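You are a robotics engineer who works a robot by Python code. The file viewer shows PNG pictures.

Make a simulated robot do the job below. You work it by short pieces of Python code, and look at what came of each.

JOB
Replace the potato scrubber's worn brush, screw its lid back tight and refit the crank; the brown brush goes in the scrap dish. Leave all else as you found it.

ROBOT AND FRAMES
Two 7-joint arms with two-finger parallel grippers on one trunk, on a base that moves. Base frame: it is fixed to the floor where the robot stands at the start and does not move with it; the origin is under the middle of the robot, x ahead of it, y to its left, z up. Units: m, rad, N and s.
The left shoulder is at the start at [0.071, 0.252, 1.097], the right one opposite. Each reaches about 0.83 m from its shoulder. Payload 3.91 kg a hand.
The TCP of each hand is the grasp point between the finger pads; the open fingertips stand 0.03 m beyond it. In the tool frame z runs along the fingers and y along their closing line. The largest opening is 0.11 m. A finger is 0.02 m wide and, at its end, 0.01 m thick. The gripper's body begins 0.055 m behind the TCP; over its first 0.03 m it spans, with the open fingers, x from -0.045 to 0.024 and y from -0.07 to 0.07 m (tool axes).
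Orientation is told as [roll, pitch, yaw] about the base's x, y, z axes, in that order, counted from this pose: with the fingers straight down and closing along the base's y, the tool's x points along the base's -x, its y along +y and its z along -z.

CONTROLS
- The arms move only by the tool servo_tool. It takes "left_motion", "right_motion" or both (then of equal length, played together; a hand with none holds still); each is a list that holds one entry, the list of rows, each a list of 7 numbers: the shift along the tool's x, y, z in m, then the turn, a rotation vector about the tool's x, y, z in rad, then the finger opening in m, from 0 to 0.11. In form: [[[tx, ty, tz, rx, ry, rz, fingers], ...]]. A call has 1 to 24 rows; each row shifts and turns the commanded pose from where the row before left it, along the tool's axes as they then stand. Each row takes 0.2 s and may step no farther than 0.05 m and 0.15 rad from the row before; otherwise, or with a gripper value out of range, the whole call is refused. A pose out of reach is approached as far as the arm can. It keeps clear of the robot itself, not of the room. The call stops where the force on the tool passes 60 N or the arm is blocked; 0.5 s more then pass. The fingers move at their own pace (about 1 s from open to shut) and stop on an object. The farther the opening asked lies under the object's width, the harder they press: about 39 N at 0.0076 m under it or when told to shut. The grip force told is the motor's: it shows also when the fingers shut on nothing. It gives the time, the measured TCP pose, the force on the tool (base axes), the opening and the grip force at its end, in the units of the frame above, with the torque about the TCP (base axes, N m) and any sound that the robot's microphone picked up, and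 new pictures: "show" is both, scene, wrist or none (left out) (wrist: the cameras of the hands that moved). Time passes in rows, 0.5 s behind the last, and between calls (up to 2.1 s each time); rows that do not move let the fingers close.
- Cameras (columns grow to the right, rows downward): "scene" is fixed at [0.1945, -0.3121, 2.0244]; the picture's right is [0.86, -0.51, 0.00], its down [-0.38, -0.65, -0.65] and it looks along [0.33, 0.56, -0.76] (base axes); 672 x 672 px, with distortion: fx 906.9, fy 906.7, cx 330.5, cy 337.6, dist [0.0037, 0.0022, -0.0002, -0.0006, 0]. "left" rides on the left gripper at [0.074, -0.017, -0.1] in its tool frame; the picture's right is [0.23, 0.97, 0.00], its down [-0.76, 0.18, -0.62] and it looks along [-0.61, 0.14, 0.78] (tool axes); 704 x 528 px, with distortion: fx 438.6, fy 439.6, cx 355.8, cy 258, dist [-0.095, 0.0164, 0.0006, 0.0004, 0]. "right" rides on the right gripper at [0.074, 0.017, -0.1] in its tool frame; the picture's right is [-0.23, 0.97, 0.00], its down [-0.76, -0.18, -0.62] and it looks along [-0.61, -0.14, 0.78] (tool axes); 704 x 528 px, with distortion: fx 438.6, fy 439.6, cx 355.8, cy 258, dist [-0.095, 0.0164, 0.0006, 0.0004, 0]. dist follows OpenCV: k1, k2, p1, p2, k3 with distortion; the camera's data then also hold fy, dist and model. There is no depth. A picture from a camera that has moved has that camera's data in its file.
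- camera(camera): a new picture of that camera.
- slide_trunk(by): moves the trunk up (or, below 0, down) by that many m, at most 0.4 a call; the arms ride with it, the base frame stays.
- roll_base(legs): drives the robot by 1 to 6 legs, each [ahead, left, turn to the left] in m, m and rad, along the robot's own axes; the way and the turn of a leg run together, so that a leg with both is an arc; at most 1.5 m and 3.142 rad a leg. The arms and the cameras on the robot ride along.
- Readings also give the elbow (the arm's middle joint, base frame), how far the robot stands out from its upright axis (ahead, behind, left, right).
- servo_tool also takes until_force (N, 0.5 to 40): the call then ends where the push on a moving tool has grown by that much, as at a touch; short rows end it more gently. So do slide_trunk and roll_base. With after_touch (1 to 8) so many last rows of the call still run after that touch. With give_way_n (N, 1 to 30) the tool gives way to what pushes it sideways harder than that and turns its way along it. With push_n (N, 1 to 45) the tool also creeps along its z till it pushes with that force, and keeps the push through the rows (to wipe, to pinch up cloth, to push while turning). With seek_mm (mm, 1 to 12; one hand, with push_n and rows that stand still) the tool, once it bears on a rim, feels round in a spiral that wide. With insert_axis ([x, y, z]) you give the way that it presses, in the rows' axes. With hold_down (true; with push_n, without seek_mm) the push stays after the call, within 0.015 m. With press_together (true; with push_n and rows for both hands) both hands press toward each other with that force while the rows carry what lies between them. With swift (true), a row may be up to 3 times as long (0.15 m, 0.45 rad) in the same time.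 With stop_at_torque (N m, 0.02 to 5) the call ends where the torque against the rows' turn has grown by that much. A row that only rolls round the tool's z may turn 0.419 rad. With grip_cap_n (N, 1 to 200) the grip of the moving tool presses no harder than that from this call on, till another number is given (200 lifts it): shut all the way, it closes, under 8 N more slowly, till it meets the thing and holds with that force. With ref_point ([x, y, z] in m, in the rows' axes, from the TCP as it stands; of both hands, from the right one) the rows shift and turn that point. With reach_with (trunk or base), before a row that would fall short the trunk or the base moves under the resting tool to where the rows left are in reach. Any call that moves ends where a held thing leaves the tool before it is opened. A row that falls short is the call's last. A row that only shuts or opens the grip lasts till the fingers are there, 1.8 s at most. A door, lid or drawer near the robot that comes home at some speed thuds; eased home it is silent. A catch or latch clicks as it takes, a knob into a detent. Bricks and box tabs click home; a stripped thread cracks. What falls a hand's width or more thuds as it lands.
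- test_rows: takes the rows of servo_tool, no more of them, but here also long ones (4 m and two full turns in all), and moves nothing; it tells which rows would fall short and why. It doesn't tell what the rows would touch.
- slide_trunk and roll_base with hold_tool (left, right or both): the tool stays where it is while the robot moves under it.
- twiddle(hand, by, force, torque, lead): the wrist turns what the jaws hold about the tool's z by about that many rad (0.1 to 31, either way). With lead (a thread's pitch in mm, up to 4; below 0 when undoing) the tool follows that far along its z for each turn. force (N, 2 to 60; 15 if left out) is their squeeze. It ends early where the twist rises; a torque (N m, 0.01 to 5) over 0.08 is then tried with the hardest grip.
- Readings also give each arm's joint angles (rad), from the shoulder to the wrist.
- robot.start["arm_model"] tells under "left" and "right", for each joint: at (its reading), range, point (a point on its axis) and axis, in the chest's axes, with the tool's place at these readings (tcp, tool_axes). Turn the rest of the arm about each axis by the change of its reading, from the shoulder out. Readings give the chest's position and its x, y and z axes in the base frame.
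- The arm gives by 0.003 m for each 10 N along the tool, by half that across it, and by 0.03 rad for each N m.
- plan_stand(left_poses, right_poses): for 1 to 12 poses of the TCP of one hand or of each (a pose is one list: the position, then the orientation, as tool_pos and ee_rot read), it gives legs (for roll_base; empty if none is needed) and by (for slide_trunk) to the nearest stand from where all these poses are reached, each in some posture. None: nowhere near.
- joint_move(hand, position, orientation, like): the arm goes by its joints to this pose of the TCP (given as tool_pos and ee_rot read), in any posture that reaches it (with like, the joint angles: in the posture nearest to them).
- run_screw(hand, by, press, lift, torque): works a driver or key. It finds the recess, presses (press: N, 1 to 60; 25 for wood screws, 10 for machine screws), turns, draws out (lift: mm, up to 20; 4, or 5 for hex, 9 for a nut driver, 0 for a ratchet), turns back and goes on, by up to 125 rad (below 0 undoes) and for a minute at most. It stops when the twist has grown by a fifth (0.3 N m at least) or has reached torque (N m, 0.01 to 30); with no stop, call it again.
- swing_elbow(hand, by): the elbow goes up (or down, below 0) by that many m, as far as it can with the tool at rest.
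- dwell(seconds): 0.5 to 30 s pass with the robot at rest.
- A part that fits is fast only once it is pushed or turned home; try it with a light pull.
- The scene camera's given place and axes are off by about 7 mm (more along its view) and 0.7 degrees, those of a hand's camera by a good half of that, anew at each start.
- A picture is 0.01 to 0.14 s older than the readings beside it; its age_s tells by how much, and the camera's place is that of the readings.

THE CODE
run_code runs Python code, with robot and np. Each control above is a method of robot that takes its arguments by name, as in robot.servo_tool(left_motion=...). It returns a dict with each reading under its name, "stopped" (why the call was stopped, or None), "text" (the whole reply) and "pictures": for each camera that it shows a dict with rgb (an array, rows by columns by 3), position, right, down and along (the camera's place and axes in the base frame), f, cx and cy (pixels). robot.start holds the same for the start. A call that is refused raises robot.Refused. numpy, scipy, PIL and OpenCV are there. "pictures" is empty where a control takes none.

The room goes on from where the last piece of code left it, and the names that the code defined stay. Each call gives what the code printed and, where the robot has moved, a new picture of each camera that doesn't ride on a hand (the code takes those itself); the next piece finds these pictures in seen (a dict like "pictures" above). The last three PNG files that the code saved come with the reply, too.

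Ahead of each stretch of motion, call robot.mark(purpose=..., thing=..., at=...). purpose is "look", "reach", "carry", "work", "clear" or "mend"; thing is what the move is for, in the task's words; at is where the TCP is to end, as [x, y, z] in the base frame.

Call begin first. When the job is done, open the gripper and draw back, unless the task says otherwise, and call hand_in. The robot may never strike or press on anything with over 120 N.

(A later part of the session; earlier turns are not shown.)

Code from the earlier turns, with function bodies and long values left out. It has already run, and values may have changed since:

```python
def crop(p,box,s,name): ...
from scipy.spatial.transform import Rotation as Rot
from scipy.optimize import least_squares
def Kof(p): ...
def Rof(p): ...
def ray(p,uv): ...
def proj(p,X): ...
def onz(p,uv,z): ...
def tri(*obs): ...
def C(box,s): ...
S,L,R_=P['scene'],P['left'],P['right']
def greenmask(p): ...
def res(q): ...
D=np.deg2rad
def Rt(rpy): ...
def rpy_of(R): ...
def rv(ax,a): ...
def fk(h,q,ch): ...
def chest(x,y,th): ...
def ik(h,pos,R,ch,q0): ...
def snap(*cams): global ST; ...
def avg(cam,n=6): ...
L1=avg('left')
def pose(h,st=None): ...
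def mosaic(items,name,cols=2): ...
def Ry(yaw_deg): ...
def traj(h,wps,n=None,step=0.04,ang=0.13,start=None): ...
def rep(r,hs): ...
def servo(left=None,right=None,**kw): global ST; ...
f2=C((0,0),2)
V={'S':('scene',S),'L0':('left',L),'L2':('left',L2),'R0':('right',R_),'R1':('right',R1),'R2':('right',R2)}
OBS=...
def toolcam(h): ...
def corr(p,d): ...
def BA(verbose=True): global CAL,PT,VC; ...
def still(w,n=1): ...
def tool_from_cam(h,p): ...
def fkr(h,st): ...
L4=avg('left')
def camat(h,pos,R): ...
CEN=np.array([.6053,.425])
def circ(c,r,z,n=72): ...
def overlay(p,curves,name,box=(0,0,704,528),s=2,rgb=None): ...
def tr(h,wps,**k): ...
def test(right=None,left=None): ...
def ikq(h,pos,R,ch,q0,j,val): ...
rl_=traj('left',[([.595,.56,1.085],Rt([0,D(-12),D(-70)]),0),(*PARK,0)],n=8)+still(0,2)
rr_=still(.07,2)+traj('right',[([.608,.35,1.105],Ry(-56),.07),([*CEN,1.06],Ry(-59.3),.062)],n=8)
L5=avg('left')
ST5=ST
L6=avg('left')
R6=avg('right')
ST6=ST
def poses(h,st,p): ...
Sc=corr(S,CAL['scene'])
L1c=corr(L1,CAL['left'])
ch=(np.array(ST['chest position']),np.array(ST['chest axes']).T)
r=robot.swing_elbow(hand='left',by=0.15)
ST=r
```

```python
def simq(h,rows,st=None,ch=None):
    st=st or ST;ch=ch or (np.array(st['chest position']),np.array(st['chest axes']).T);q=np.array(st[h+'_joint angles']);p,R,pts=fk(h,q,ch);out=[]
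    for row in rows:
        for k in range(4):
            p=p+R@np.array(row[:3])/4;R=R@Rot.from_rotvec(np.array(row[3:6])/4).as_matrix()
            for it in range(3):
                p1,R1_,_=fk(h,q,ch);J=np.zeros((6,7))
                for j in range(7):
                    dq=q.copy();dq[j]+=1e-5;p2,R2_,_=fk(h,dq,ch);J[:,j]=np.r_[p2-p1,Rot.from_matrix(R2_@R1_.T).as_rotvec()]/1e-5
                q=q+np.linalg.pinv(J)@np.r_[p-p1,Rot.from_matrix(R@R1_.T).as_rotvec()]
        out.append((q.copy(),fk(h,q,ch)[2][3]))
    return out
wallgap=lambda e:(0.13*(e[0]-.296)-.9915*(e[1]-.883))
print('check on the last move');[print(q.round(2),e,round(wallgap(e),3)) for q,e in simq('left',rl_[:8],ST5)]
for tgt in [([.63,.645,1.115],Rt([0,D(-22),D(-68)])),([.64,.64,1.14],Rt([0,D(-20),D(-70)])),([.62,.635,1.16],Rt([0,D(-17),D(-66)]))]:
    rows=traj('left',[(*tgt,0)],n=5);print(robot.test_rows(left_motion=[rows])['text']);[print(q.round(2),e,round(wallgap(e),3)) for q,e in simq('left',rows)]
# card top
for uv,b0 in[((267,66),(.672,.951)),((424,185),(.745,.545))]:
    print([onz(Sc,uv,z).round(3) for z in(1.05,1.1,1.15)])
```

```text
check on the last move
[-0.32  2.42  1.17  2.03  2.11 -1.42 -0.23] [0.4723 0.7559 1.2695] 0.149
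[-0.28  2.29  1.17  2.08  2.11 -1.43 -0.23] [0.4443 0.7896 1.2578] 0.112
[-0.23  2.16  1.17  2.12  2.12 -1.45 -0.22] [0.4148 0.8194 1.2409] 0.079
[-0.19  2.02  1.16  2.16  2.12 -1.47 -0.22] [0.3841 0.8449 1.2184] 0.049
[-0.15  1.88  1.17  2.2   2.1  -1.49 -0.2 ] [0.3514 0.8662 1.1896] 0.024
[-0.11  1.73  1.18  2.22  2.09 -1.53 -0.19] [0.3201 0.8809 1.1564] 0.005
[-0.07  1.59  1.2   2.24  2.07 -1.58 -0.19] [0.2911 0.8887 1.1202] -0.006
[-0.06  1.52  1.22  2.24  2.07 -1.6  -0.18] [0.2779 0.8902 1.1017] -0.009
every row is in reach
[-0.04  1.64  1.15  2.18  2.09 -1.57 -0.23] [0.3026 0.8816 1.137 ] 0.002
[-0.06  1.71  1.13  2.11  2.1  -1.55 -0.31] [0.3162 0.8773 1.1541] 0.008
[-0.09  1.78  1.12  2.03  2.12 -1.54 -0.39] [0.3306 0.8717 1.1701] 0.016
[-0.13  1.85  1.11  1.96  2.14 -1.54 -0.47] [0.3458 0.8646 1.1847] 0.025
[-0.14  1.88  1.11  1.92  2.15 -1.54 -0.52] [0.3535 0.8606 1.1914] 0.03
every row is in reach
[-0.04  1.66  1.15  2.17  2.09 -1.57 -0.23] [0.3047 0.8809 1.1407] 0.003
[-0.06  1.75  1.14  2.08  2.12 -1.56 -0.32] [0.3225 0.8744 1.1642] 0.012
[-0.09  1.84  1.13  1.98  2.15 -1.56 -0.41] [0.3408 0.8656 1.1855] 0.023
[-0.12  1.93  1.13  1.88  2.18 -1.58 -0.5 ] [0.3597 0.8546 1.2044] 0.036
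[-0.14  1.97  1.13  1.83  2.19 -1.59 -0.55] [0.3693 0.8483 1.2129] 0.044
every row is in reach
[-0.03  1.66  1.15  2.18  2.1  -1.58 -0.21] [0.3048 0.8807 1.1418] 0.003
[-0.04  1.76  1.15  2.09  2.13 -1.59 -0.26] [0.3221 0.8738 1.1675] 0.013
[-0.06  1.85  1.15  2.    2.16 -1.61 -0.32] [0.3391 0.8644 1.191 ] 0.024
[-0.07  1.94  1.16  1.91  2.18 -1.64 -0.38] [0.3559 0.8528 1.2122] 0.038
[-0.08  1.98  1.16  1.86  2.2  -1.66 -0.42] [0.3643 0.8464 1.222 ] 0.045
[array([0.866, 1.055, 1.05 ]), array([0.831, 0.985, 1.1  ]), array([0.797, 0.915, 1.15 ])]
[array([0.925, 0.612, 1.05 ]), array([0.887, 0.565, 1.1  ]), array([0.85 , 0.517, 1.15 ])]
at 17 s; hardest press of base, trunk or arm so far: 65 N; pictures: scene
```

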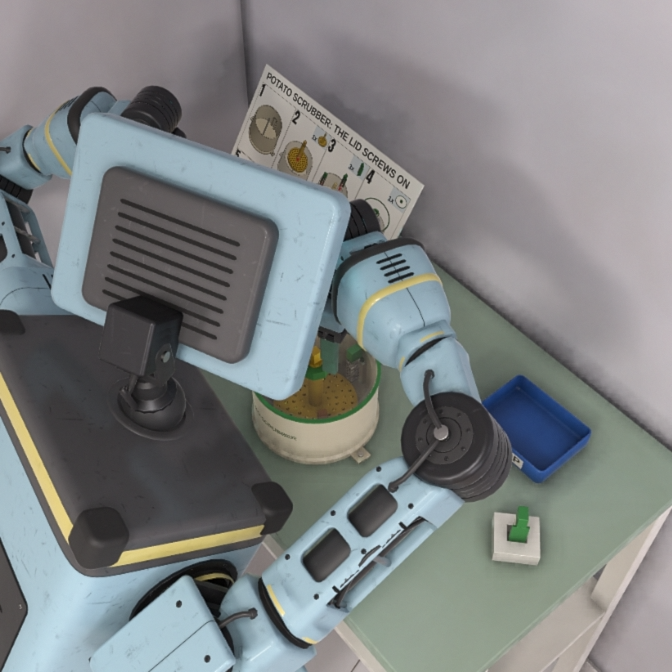

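```python
PARK=([.635,.64,1.145],Rt([0,D(-19),D(-68)]))
robot.mark(purpose="mend",thing="left forearm, away from the wall",at=PARK[0])
r=servo(left=traj('left',[(*PARK,0)],n=5));print(r['text'])
```

```text
t 18.0 stopped: stopped in row 2 (left hand): the arm was blocked (forearm on something outside); the commanded pose is now the measured one
  left [0.5597, 0.6478, 1.1033] [  0.17 -25.32 -56.38] F [0.0, 0.3, 0.1] T [-0.02, 0.03, -0.01] w 0.0293 38.8 q [-0.026, 1.628, 1.152, 2.203, 2.087, -1.578, -0.197]
  * left joints allow a turn about the tool's z of [2.793, -3.142]
  * the left forearm leant on something, up to 44 N 
  * hardest press of base, trunk or arm so far 65 N
  * stops so far 2
  * stopped in row 2 (left hand) the arm was blocked (forearm on something outside); the commanded pose is now the measured one
time: 18.0
left_tool_pos: [0.5597, 0.6478, 1.1033]
left_ee_rot: [0.003, -0.442, -0.984]
left_contact_force: [0.0, 0.3, 0.1]
left_torque: [-0.02, 0.03, -0.01]
left_gripper_width: 0.0293
left_grasp_force: 38.8
left_joint angles: [-0.026, 1.628, 1.152, 2.203, 2.087, -1.578, -0.197]
left_elbow: [0.2984, 0.8879, 1.1323]
right_tool_pos: [0.6111, 0.3634, 1.0996]
right_ee_rot: [-0.004, -0.003, -0.985]
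right_contact_force: [0.6, 0.1, 0.4]
right_torque: [-0.01, -0.01, -0.01]
right_gripper_width: 0.0635
right_grasp_force: 0.0
right_joint angles: [2.595, 0.061, -1.562, 1.536, 2.072, -1.634, 2.484]
right_elbow: [0.5612, 0.0633, 1.2576]
left joints allow a turn about the tool's z of: [2.793, -3.142]
the left forearm leant on something, up to 44 N
trunk travel left (down, up): [-0.362, 0.152]
robot x, y, heading: [0.1971, 0.3072, 0.008]
stands out: [0.475, 0.303, 0.649, 0.318]
chest position: [0.2509, 0.3025, 1.1073]
chest axes: [[0.8664, 0.0078, -0.4992], [-0.0077, 1.0, 0.0024], [0.4992, 0.0018, 0.8665]]
hardest press of base, trunk or arm so far: 65 N
stops so far: 2
stopped in row 2 (left hand): the arm was blocked (forearm on something outside); the commanded pose is now the measured one
at 18 s; hardest press of base, trunk or arm so far: 65 N; pictures: scene
```

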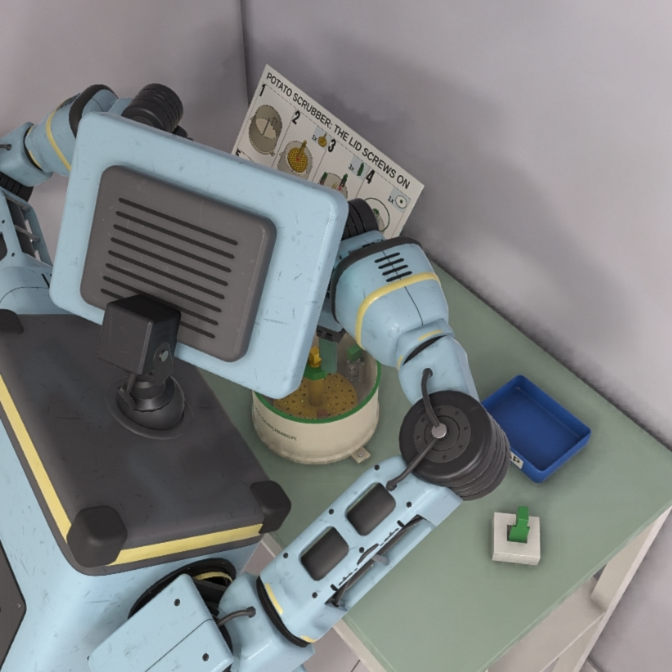

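```python
p,R=pose('left');dv=np.array(PARK[0])-p;rw=Rot.from_matrix(R.T@PARK[1]).as_rotvec();rows=[]
for f_ in(.36,.32,.22,.10):
    rows.append([float(x) for x in np.r_[R.T@dv*f_,rw*f_,0]]);R=R@Rot.from_rotvec(rw*f_).as_matrix()
r=servo(left=rows);print(r['text'])
```

```text
t 19.2 stopped: None
  left [0.634, 0.6409, 1.1453] [  0.23 -19.25 -68.12] F [0.3, 0.5, -0.3] T [0.02, -0.03, 0.01] w 0.0293 39.3 q [-0.105, 1.972, 1.117, 1.834, 2.189, -1.597, -0.51]
  * left joints allow a turn about the tool's z of [2.443, -4.014]
  * the left forearm leant on something, up to 20 N 
  * hardest press of base, trunk or arm so far 65 N
  * stops so far 2
time: 19.2
left_tool_pos: [0.634, 0.6409, 1.1453]
left_ee_rot: [0.004, -0.336, -1.189]
left_contact_force: [0.3, 0.5, -0.3]
left_torque: [0.02, -0.03, 0.01]
left_gripper_width: 0.0293
left_grasp_force: 39.3
left_joint angles: [-0.105, 1.972, 1.117, 1.834, 2.189, -1.597, -0.51]
left_elbow: [0.3661, 0.8566, 1.2173]
right_tool_pos: [0.6099, 0.3652, 1.0991]
right_ee_rot: [-0.005, -0.007, -0.985]
right_contact_force: [-0.9, 0.0, 0.3]
right_torque: [0.0, -0.01, -0.05]
right_gripper_width: 0.0635
right_grasp_force: 0.0
right_joint angles: [2.595, 0.061, -1.562, 1.536, 2.072, -1.634, 2.484]
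right_elbow: [0.5612, 0.0633, 1.2576]
left joints allow a turn about the tool's z of: [2.443, -4.014]
the left forearm leant on something, up to 20 N
trunk travel left (down, up): [-0.362, 0.152]
robot x, y, heading: [0.1972, 0.307, 0.008]
stands out: [0.494, 0.303, 0.621, 0.315]
chest position: [0.2515, 0.3038, 1.1085]
chest axes: [[0.8665, 0.0066, -0.4991], [-0.0075, 1.0, 0.0002], [0.4991, 0.0036, 0.8665]]
hardest press of base, trunk or arm so far: 65 N
stops so far: 2
at 19 s; hardest press of base, trunk or arm so far: 65 N; pictures: scene
```

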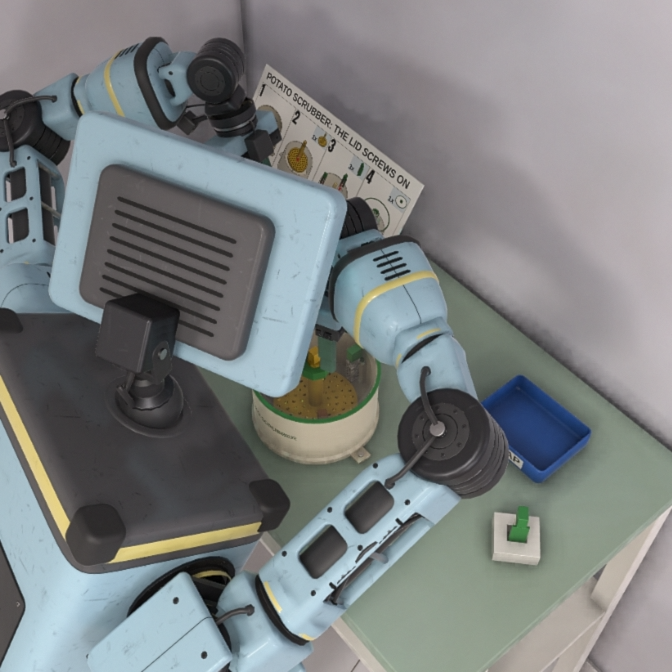

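```python
R7=avg('right');ST7=ST
robot.mark(purpose="reach",thing="lid",at=[*CEN,1.05])
r=servo(right=traj('right',[([*CEN,1.05],Ry(-59.3),.0635)],n=4))
L8=avg('left');R8=avg('right');ST8=ST
crop(L8,(50,0,400,300),3.5,'a.png');crop(R8,(280,40,430,190),8,'b.png');crop(R8,(0,0,704,380),2,'c.png')
poses('right',ST8,R8)
```

```text
right frame diff 6.7811343190427
t 20.4 stopped: None
  right [0.6065, 0.4246, 1.0525] [ -0.17  -0.23 -59.19] F [0.5, 0.7, -0.8] T [-0.03, -0.02, -0.02] w 0.0635 0.1 q [2.527, -0.106, -1.607, 1.431, 2.011, -1.557, 2.564]
  * right joints allow a turn about the tool's z of [0.524, -5.585]
  * hardest press of base, trunk or arm so far 65 N
  * stops so far 2
left frame diff 7.674437019341139
right frame diff 2.678163022268136
right [0.6065 0.4246 1.0525] [0.6063 0.4252 1.0507] [0.6066 0.4247 1.0524]
at 20 s; hardest press of base, trunk or arm so far: 65 N; pictures: scene, a.png, b.png, c.png
```

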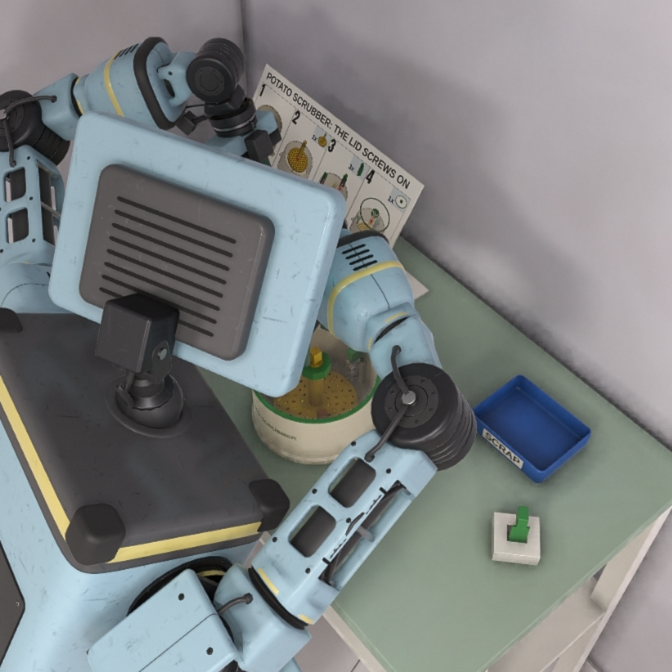

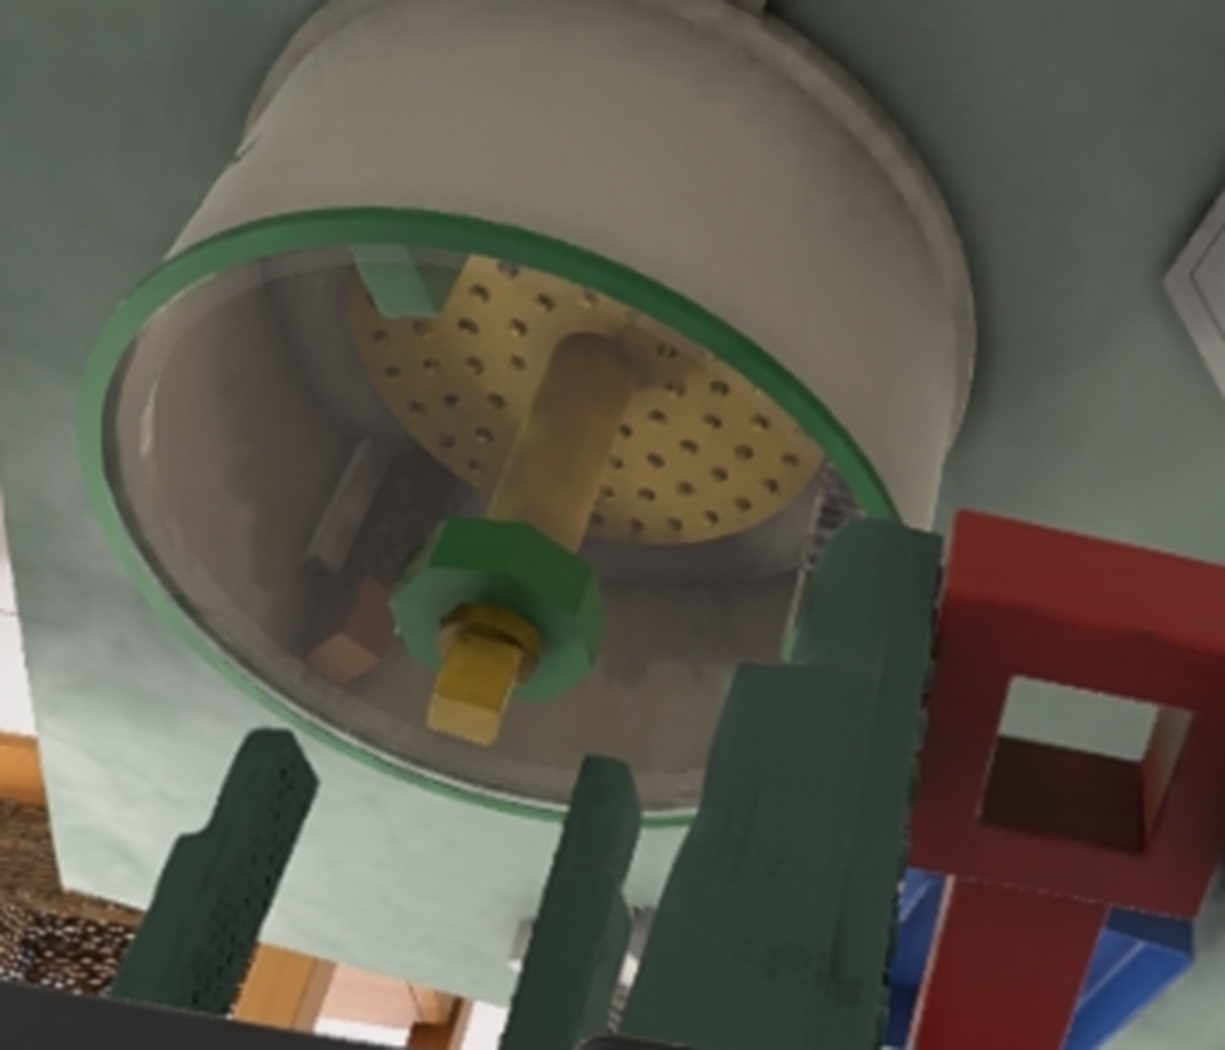

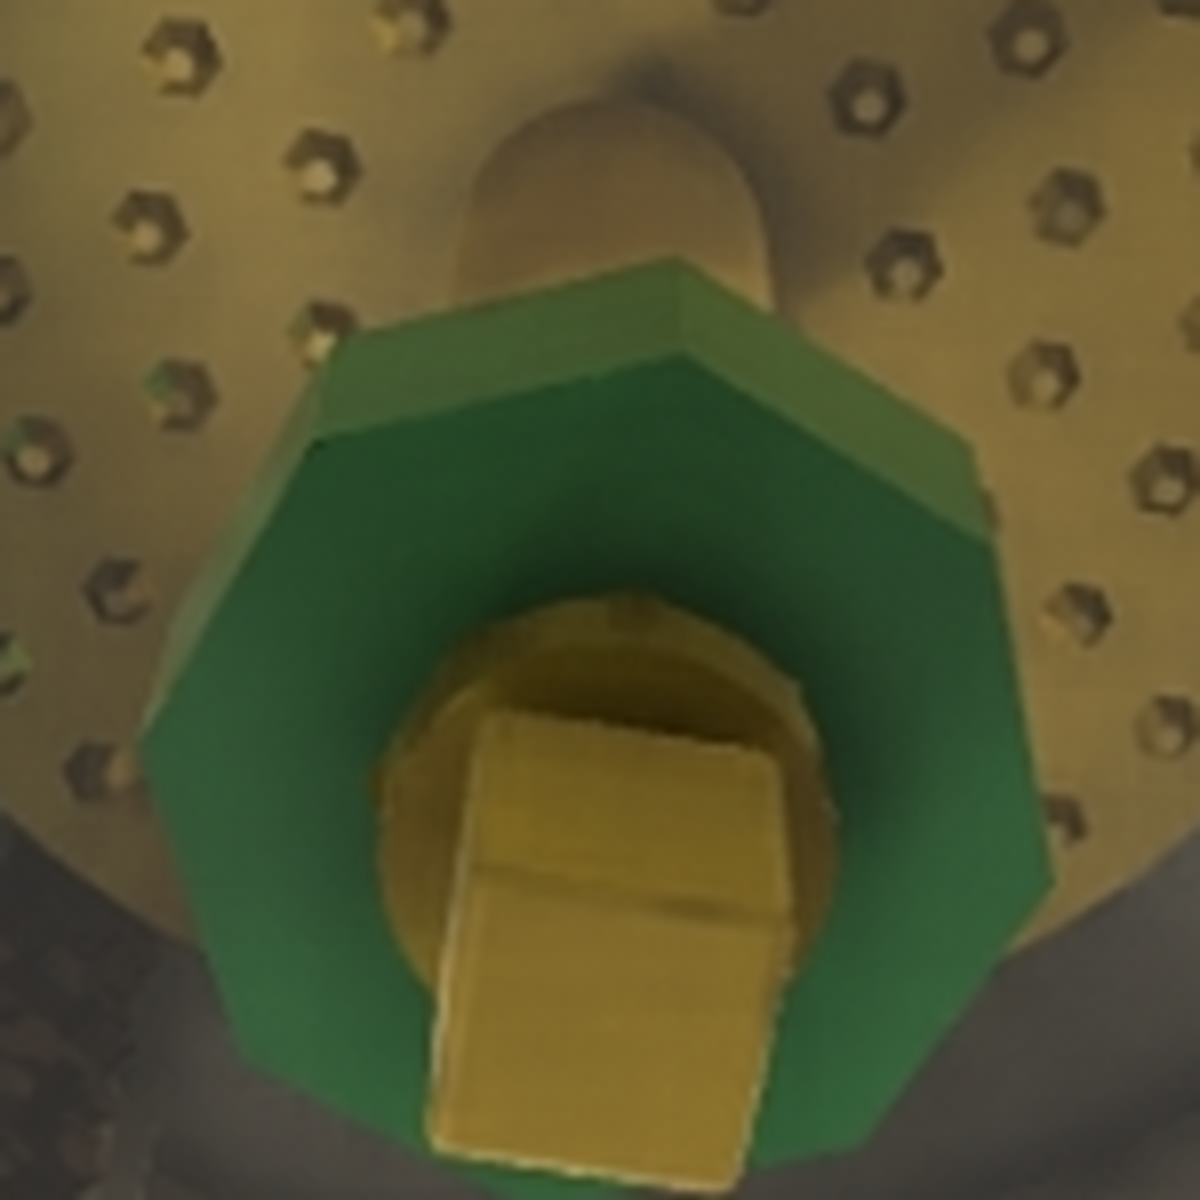

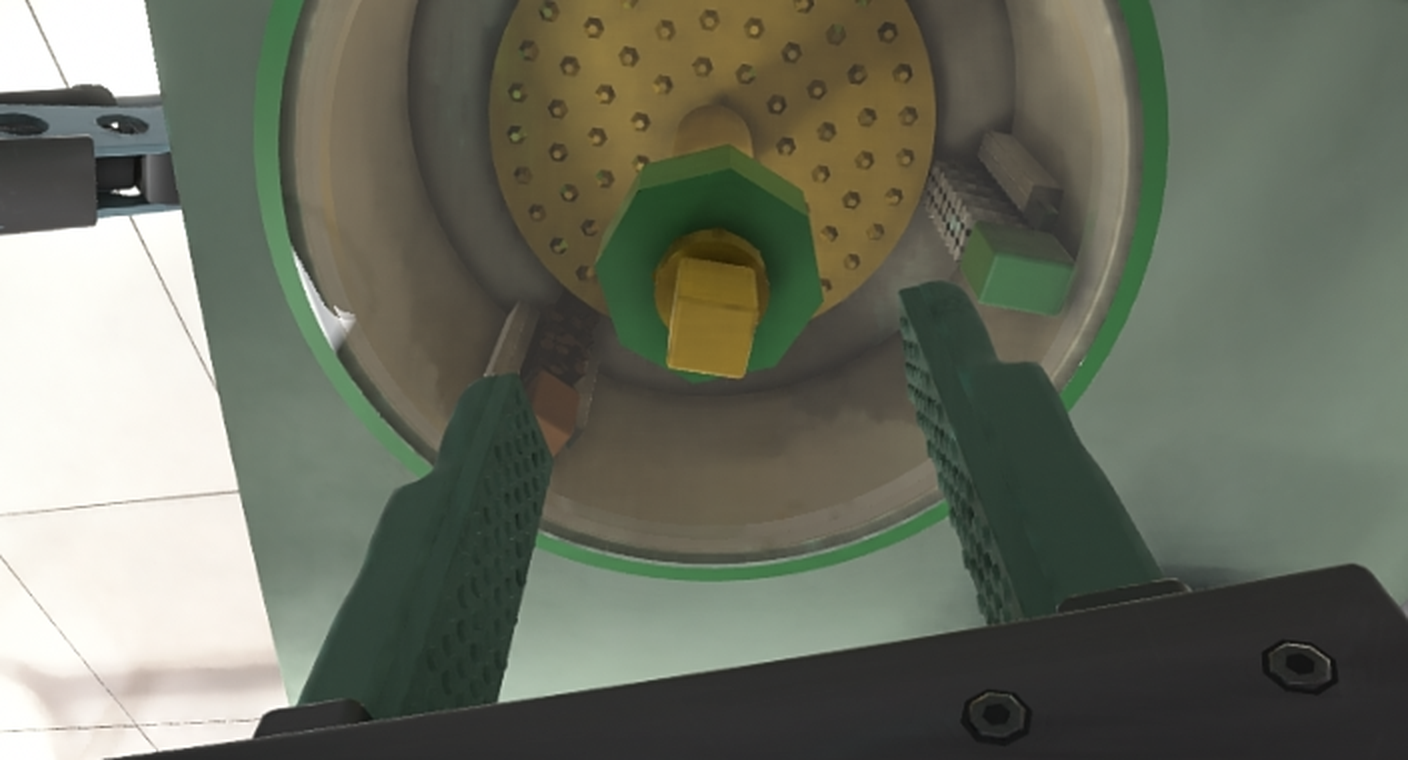

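```python
r8=C((280,40),8);l8=C((50,0),3.5);l3=C((150,40),3);l5=C((100,0),3);r6=C((100,0),2.8)
V.update({'R8':('right',R8),'L8':('left',L8),'L4':('left',L4),'L5':('left',L5),'R6':('right',R6),'L6':('left',L6)})
def add(n,**k): OBS.setdefault(n,{}).update(k)
add('knobA',R8=r8(684,351),L4=l3(657,136));add('knobB',R8=r8(312,441),L4=l3(516,158));add('knobC',R8=r8(138,742),L4=l3(444,268),L5=l5(396,573))
add('knobAb',R8=r8(676,254),L4=l3(655,101),L5=l5(590,415),L8=l8(527,523));add('knobBb',R8=r8(337,340),L4=l3(526,122),L5=l5(473,434),L8=l8(446,517))
add('knobH',R8=r8(995,545),L4=l3(773,219));add('knobG',R8=r8(1057,882),L4=l3(783,345))
add('knobF',R8=r8(864,1142),R6=r6(905,34));add('knobD',R8=r8(244,1057))
OBS.pop('knobD')
add('g1a',R8=f2(1075,264),L4=l3(1151,318));add('g1b',R8=f2(1059,315),L4=l3(1119,388));add('g1c',R8=f2(979,302),L4=l3(1007,364));add('g1d',R8=f2(994,252),L4=l3(1034,291))
add('br1',R6=r6(535,158),L5=l5(327,734),L8=l8(340,632));add('br2',R6=r6(592,205),L5=l5(384,770),L8=l8(378,660));add('br3',R6=r6(534,277),L5=l5(334,826),L8=l8(343,685));add('br4',R6=r6(481,230),L5=l5(280,790),L8=l8(305,657))
import inspect
BA()
def in_tool(h,p): 
    q=corr(toolcam(h),CAL[h]);q['rgb']=p['rgb'];return q
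tc=in_tool('right',R8)
kv=[r8(*u) for u in[(684,351),(312,441),(138,742),(244,1057),(864,1142),(1057,882),(995,545)]];ki=np.array([0,1,2,3,5,6,7])
def res(x): 
    t=x[3]-ki*np.pi/4;return (proj(tc,np.c_[x[0]+x[4]*np.cos(t),x[1]+x[4]*np.sin(t),np.full(7,x[2])])-kv).ravel()
for rad in(.0235,.0238,.024):
    f=least_squares(lambda x:res(np.r_[x,rad]),[0,0,.07,.39],x_scale=.001);print(rad,f.x,np.degrees(f.x[3]),np.abs(f.fun).max())
```

```text
rms 0.6145881677530811 tip [ 0.0096  0.0555  0.0304  0.0229  0.0456 -0.0629  0.023   0.025  -0.063 ]
scene [-0.0002  0.0016 -0.0086 -0.0029  0.0025  0.0027]
left [-0.0018  0.0021  0.0028  0.0042  0.0041  0.0026]
right [-0.0004  0.0002 -0.0006 -0.008   0.0001  0.0023]
L0 [ 0.0001 -0.0001  0.0001  0.0003  0.0004  0.0003]
L2 [ 0.0003  0.0004 -0.0002 -0.0003  0.0004  0.0006]
R0 [ 0.0003  0.0001  0.0003 -0.0001  0.0001  0.0001]
R1 [-0.0005  0.     -0.0002 -0.     -0.0003 -0.0008]
R2 [-0.0004  0.0001  0.0001 -0.0002 -0.0004 -0.    ]
R8 [-0.0001  0.0007 -0.0002 -0.0002 -0.0001  0.0002]
L8 [-0.0006  0.0001 -0.0002  0.     -0.0006 -0.    ]
L4 [ 0.     -0.001   0.0005  0.0004 -0.0001 -0.0006]
L5 [-0.0001 -0.0006 -0.0005  0.0002 -0.0002  0.0001]
R6 [ 0.0018 -0.      0.0003 -0.      0.0006  0.0002]
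L6 [ 0. -0. -0.  0. -0.  0.]
S [0. 0. 0. 0. 0. 0.]
hub++ [0.618  0.4415 1.0046] {'S': 0.2, 'L0': 0.2, 'L2': 0.1}
hub+- [0.6219 0.4125 1.0042] {'S': 0.5, 'L0': 0.5, 'L2': 0.5, 'R1': 0.3}
hub-- [0.593  0.4081 1.0039] {'S': 0.2, 'L0': 0.2, 'L2': 0.1}
hub-+ [0.5886 0.4369 1.0049] {'S': 0.1, 'L0': 0.1, 'L2': 0.1}
hubb-+ [0.5887 0.4379 0.9901] {'L0': 0.1, 'L2': 0.0}
handle [0.6154 0.3547 1.0231] {'S': 0.5, 'L0': 0.2, 'R1': 0.1}
knobA [0.6021 0.4484 0.982 ] {'L0': 0.4, 'L2': 0.8, 'R8': 0.1, 'L4': 0.7}
knobB [0.5862 0.4389 0.982 ] {'L0': 0.4, 'L2': 0.0, 'R8': 0.4, 'L4': 0.6}
knobAb [0.6019 0.4487 0.9672] {'L0': 0.5, 'L2': 0.4, 'R8': 0.2, 'L4': 0.3, 'L5': 0.4, 'L8': 0.7}
knobBb [0.5864 0.4393 0.967 ] {'L0': 0.5, 'L2': 0.4, 'R8': 0.5, 'L4': 0.5, 'L5': 0.1, 'L8': 0.3}
knobC [0.5818 0.4213 0.9823] {'L0': 0.4, 'L2': 0.8, 'R8': 0.0, 'L4': 0.5, 'L5': 0.1}
g1a [0.6914 0.4447 0.954 ] {'L2': 0.9, 'R1': 1.4, 'R8': 0.5, 'L4': 0.7}
g1b [0.6942 0.4318 0.9542] {'L2': 0.3, 'R1': 0.5, 'R8': 0.5, 'L4': 0.4}
g1c [0.6731 0.4287 0.9551] {'L2': 0.4, 'R1': 0.7, 'R8': 0.1, 'L4': 0.7}
g1d [0.6705 0.4414 0.9554] {'L2': 0.9, 'R1': 1.3, 'R8': 0.3, 'L4': 0.3}
boltR [0.6215 0.3158 0.8657] {'R0': 0.6, 'R1': 0.5}
bk1 [0.7271 0.1256 0.8832] {'S': 0.4, 'R0': 0.2, 'R1': 0.1, 'R2': 0.2}
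bk2 [0.6881 0.0759 0.8836] {'R0': 0.0, 'R1': 0.1, 'R2': 0.1}
bk3 [0.7378 0.0369 0.8836] {'S': 0.3, 'R0': 0.3, 'R1': 0.1, 'R2': 0.0}
bk4 [0.7769 0.0862 0.8832] {'S': 0.1, 'R2': 0.1}
bk2b [0.6883 0.0758 0.8605] {'R0': 0.1, 'R1': 0.3, 'R2': 0.3}
h1 [0.7302 0.1003 0.8831] {'S': 0.1, 'R0': 0.2, 'L0': 0.7, 'R1': 0.3, 'R2': 0.3}
h2 [0.7138 0.0805 0.884 ] {'S': 0.3, 'R0': 0.1, 'L0': 0.3, 'R1': 0.2, 'R2': 0.2}
sp1 [0.7218 0.0781 0.9406] {'S': 0.3, 'R0': 0.2, 'R1': 0.4, 'R2': 0.4}
sp2 [0.7317 0.0704 0.9411] {'S': 0.4, 'R0': 0.3, 'R1': 0.1, 'R2': 0.0}
sp3 [0.7449 0.0864 0.9405] {'S': 0.3, 'R1': 0.1, 'R2': 0.2}
sp4 [0.7346 0.0938 0.9401] {'S': 0.0, 'R1': 0.4, 'R2': 0.4}
knobH [0.6183 0.4463 0.9895] {'R8': 0.7, 'L4': 0.7}
knobG [0.6306 0.4265 0.9779] {'R8': 0.2, 'L4': 0.2}
knobF [0.6253 0.4103 0.9815] {'R8': 0.1, 'R6': 0.1}
br1 [0.5738 0.3627 0.9525] {'R6': 0.6, 'L5': 0.5, 'L8': 0.2}
br2 [0.5862 0.3579 0.9525] {'R6': 0.5, 'L5': 0.3, 'L8': 0.8}
br3 [0.5796 0.3402 0.9526] {'R6': 0.1, 'L5': 0.2, 'L8': 0.2}
br4 [0.5676 0.3459 0.9529] {'R6': 0.7, 'L5': 0.3, 'L8': 0.6}
0.0235 [ 0.002  -0.0001  0.0659  0.3881] 22.236324747211295 0.4085900923087138
0.0238 [ 0.0011 -0.0003  0.0681  0.3881] 22.236324750816124 0.40859009381227906
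0.024 [ 0.0005 -0.0005  0.0695  0.3881] 22.23632474777322 0.40859009081447084
at 20 s; hardest press of base, trunk or arm so far: 65 N; pictures: none, as the robot has not moved
```

```python
robot.mark(purpose="reach",thing="lid",at=[*CEN,.999])
d=np.array([.0005,-.0005,.0524]);rows=[[*(d*f_),0,0,0,.0635] for f_ in(.2,.35,.3,.15)]
r=servo(right=[[float(x) for x in w] for w in rows]+still(0,3))
L9=avg('left');R9=avg('right');ST9=ST
crop(L9,(50,0,400,300),3.5,'a.png');crop(R9,(150,40,550,340),3,'b.png')
poses('right',ST9,R9)
```

```text
t 22.7 stopped: None
  right [0.6056, 0.423, 0.9985] [  0.    -0.11 -59.53] F [-0.4, 0.5, -0.1] T [-0.06, -0.06, -0.12] w 0.0437 39.0 q [2.461, -0.105, -1.682, 1.499, 1.95, -1.457, 2.606]
  * left_mean force [-0.08, 0.1, -0.64]
  * right_mean force [0.29, -0.07, 0.23]
  * right joints allow a turn about the tool's z of [0.524, -5.585]
  * hardest press of base, trunk or arm so far 65 N
  * stops so far 2
left frame diff 12.55879551911157
right frame diff 2.438681918617998
right [0.6056 0.423  0.9985] [0.6058 0.4252 0.9976] [0.6056 0.4251 0.9993]
at 23 s; hardest press of base, trunk or arm so far: 65 N; pictures: scene, a.png, b.png
```

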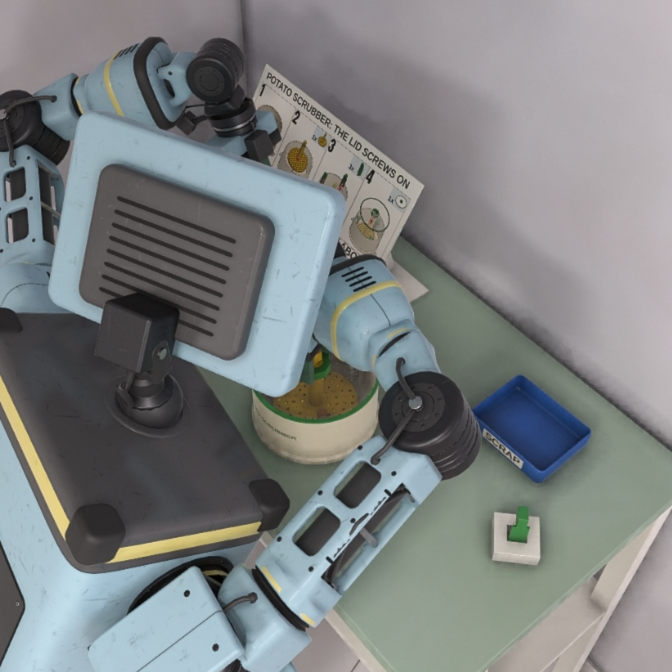

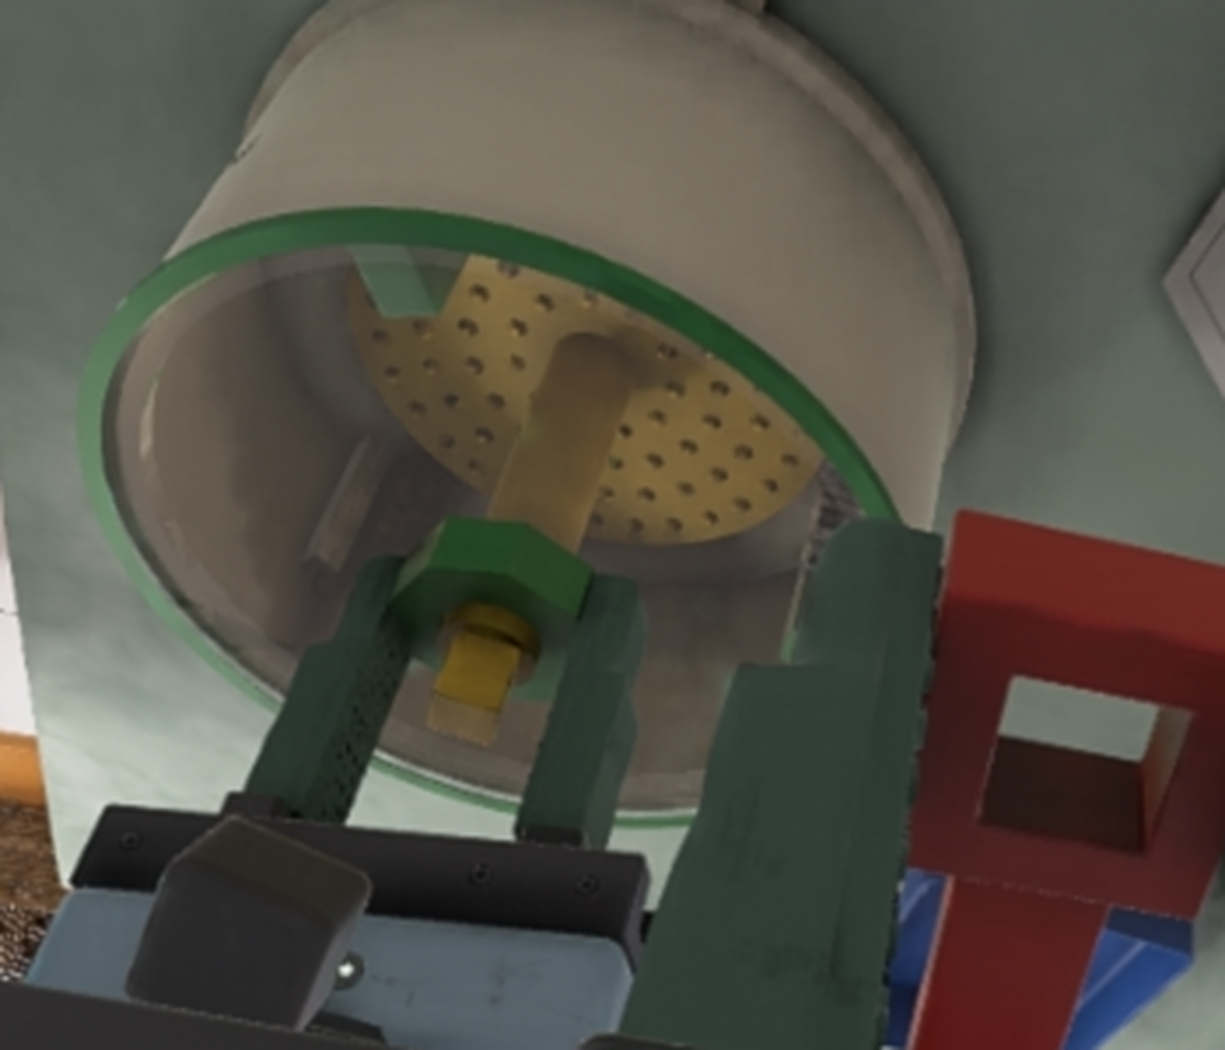

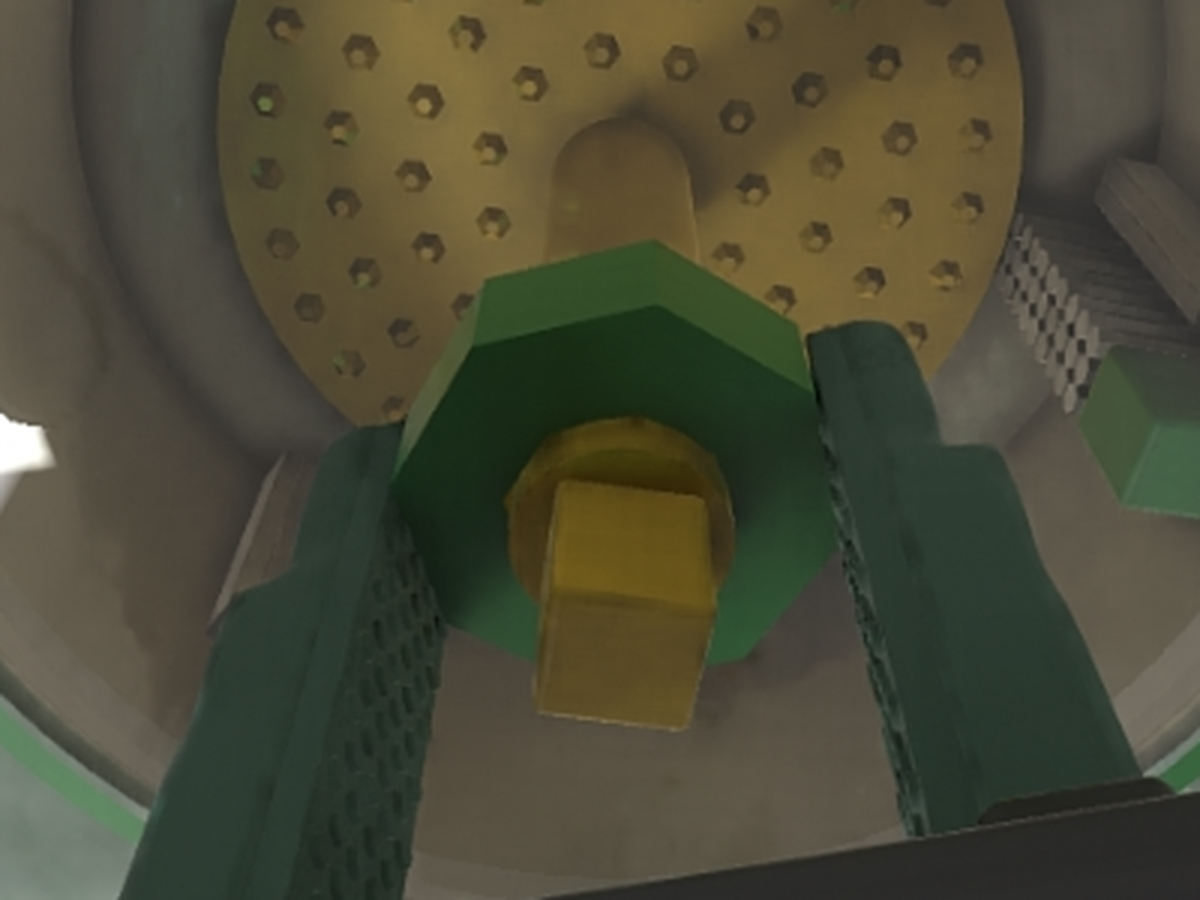

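```python
robot.mark(purpose="work",thing="lid",at=[*CEN,1.002])
def turn(angs,pitch): return [[0,0,float(a_/(2*np.pi)*pitch),0,0,float(a_),0] for a_ in angs]
r=servo(right=turn([-.06,-.1]+[-.14]*10,.003)+still(0,2),stop_at_torque=2.0)
L10=avg('left');R10=avg('right');ST10=ST
crop(L10,(50,0,400,300),3.5,'a.png');crop(R10,(150,40,550,340),3,'b.png')
poses('right',ST10,R10)
```

```text
t 25.6 stopped: None
  right [0.6053, 0.425, 0.9993] [-0.11 -0.17 30.31] F [4.2, 2.5, 0.4] T [-0.06, 0.0, -0.07] w 0.0437 39.2 q [2.349, -0.101, -1.56, 1.497, 1.822, -1.573, 1.077]
  * left_mean force [-0.27, -0.11, -0.1]
  * right_mean force [3.89, 1.74, 0.47]
  * right joints allow a turn about the tool's z of [2.094, -4.014]
  * hardest press of base, trunk or arm so far 65 N
  * stops so far 2
left frame diff 7.988976232495409
right frame diff 5.683468204775023
right [0.6053 0.425  0.9993] [0.6063 0.4269 0.998 ] [0.6063 0.4264 0.9997]
at 26 s; hardest press of base, trunk or arm so far: 65 N; pictures: scene, a.png, b.png
```

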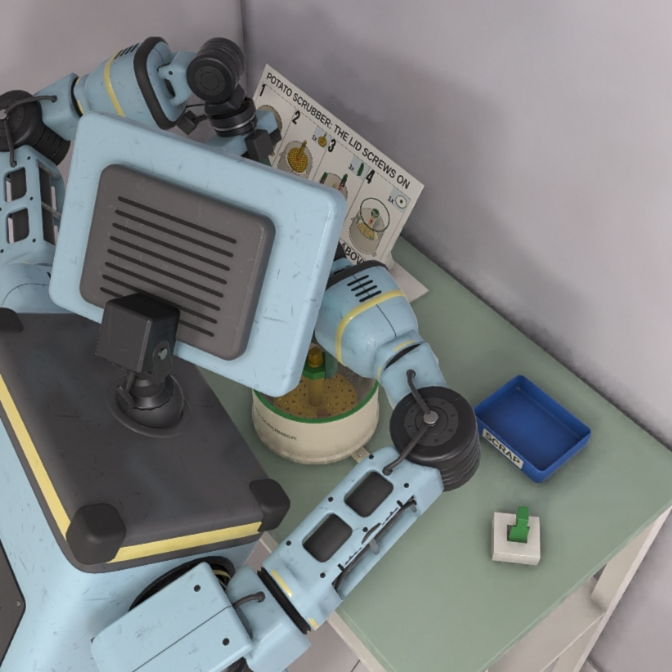

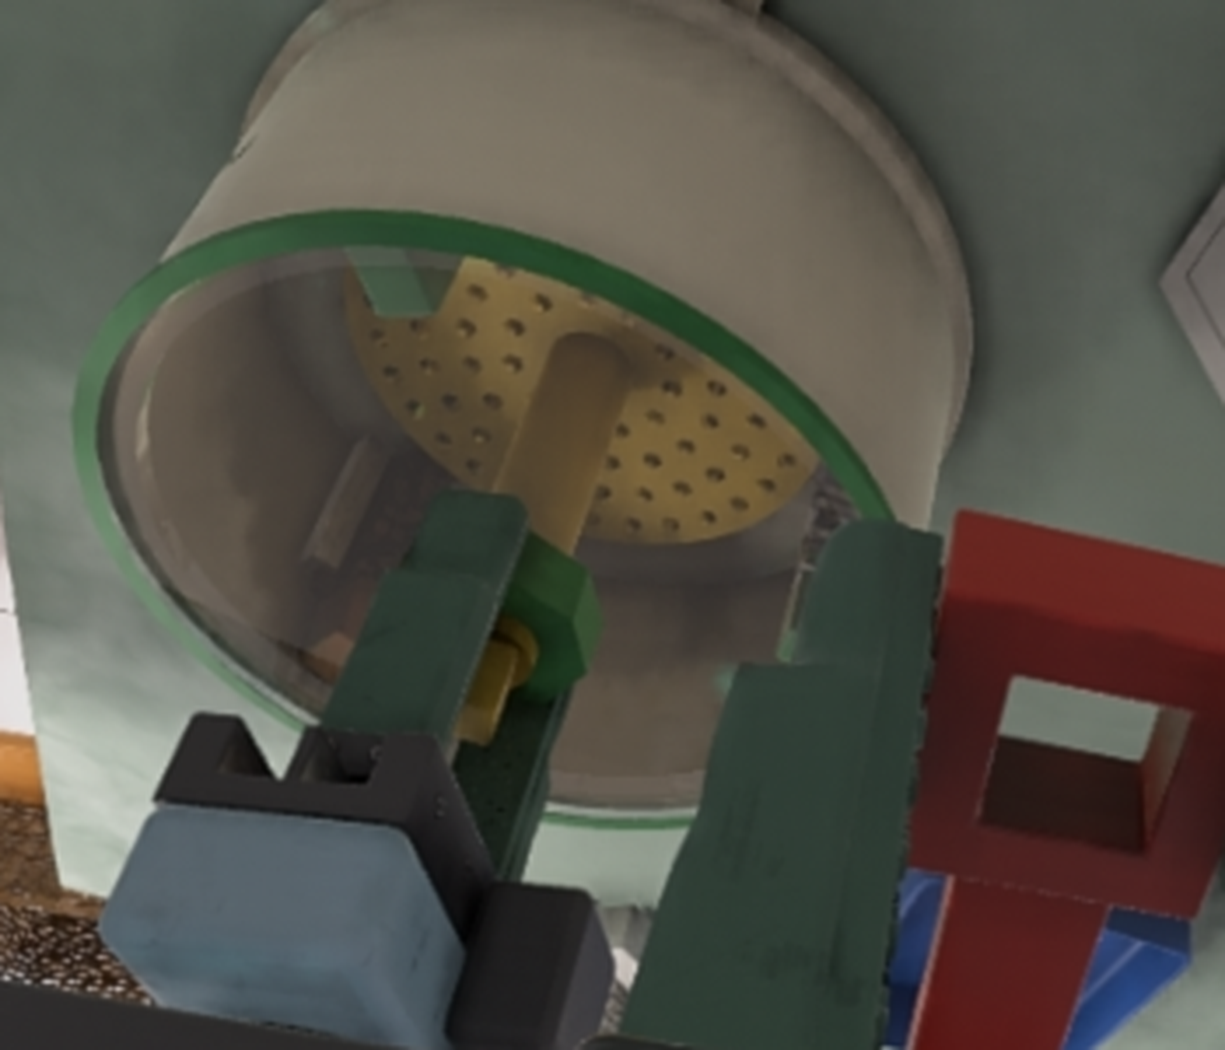

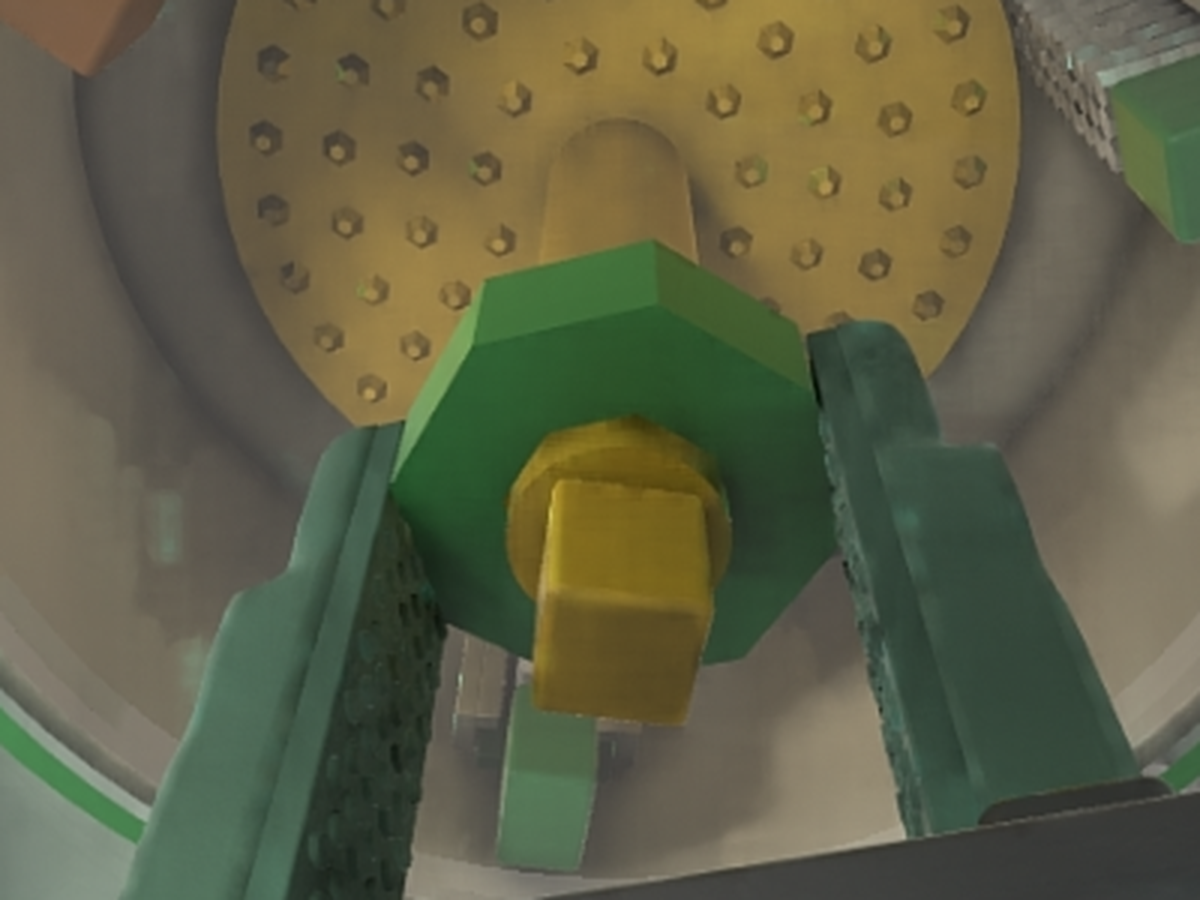

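```python
def edgefit(p,segfun,x0,iters=4,w=4,prior=None,chan=None,name=None,box=None,s=4,xs=.001):
    """segfun(x)-> list of (A,B) 3D segments; snaps them to colour edges"""
    from scipy.ndimage import map_coordinates,gaussian_filter
    img=gaussian_filter(p['rgb'].astype(float),(.6,.6,0));x=np.array(x0,float);ts=np.linspace(.12,.88,12)
    def pts(x): 
        sg=np.array(segfun(x));return (sg[:,None,0]*(1-ts)[None,:,None]+sg[:,None,1]*ts[None,:,None])
    for it in range(iters):
        X=pts(x);uv=proj(p,X.reshape(-1,3)).reshape(len(X),-1,2);t=np.gradient(uv,axis=1);t/=np.linalg.norm(t,axis=2,keepdims=True)
        n=np.stack([-t[...,1],t[...,0]],-1).reshape(-1,2);uv=uv.reshape(-1,2)
        ww=w if it<iters-2 else 2;o=np.arange(-ww,ww+.01,.1);Q=uv[:,None]+o[None,:,None]*n[:,None]
        prof=np.stack([map_coordinates(img[...,c_],[Q[...,1],Q[...,0]],order=3,mode='nearest') for c_ in range(3)],-1)
        g=np.linalg.norm(np.gradient(prof,axis=1),axis=2);k=g.argmax(1);tg=uv+o[k][:,None]*n;ok=(k>0)&(k<len(o)-1)
        def res(z):
            e=((proj(p,pts(z).reshape(-1,3))-tg)*n).sum(1)[ok]
            return e if prior is None else np.r_[e,prior(z)]
        f=least_squares(res,x,x_scale=xs,loss='soft_l1',f_scale=.4);x=f.x
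    if name: overlay(p,[np.array(s_) for s_ in segfun(x)],name,box,s)
    return x,np.median(np.abs(f.fun))
def knobsegs(x):
    t=x[3]-np.arange(9)*np.pi/4;R=Rot.from_rotvec([0,x[4],0]).as_matrix() if len(x)>4 else np.eye(3)
    T=np.c_[.024*np.cos(t),.024*np.sin(t),np.zeros(9)];B=T+[0,0,.015];T=T@R.T+x[:3];B=B@R.T+x[:3]
    return [(T[0],T[1]),(T[1],T[2]),(T[7],T[8]),(T[5],T[6]),(B[0],B[1]),(B[1],B[2]),(B[7],B[8]),(T[3],(T[3]+T[4])/2)]
for p in(R9,R10): print(edgefit(in_tool('right',p),knobsegs,[0,0,.017,.39],name='a.png',box=(250,90,460,290),s=5))
```

```text
(array([ 0.001 , -0.0001,  0.0156,  0.3836]), np.float64(0.45332761789351106))
(array([ 0.001 , -0.0001,  0.0155,  0.3844]), np.float64(0.4823894246330282))
at 26 s; hardest press of base, trunk or arm so far: 65 N; pictures: a.png
```

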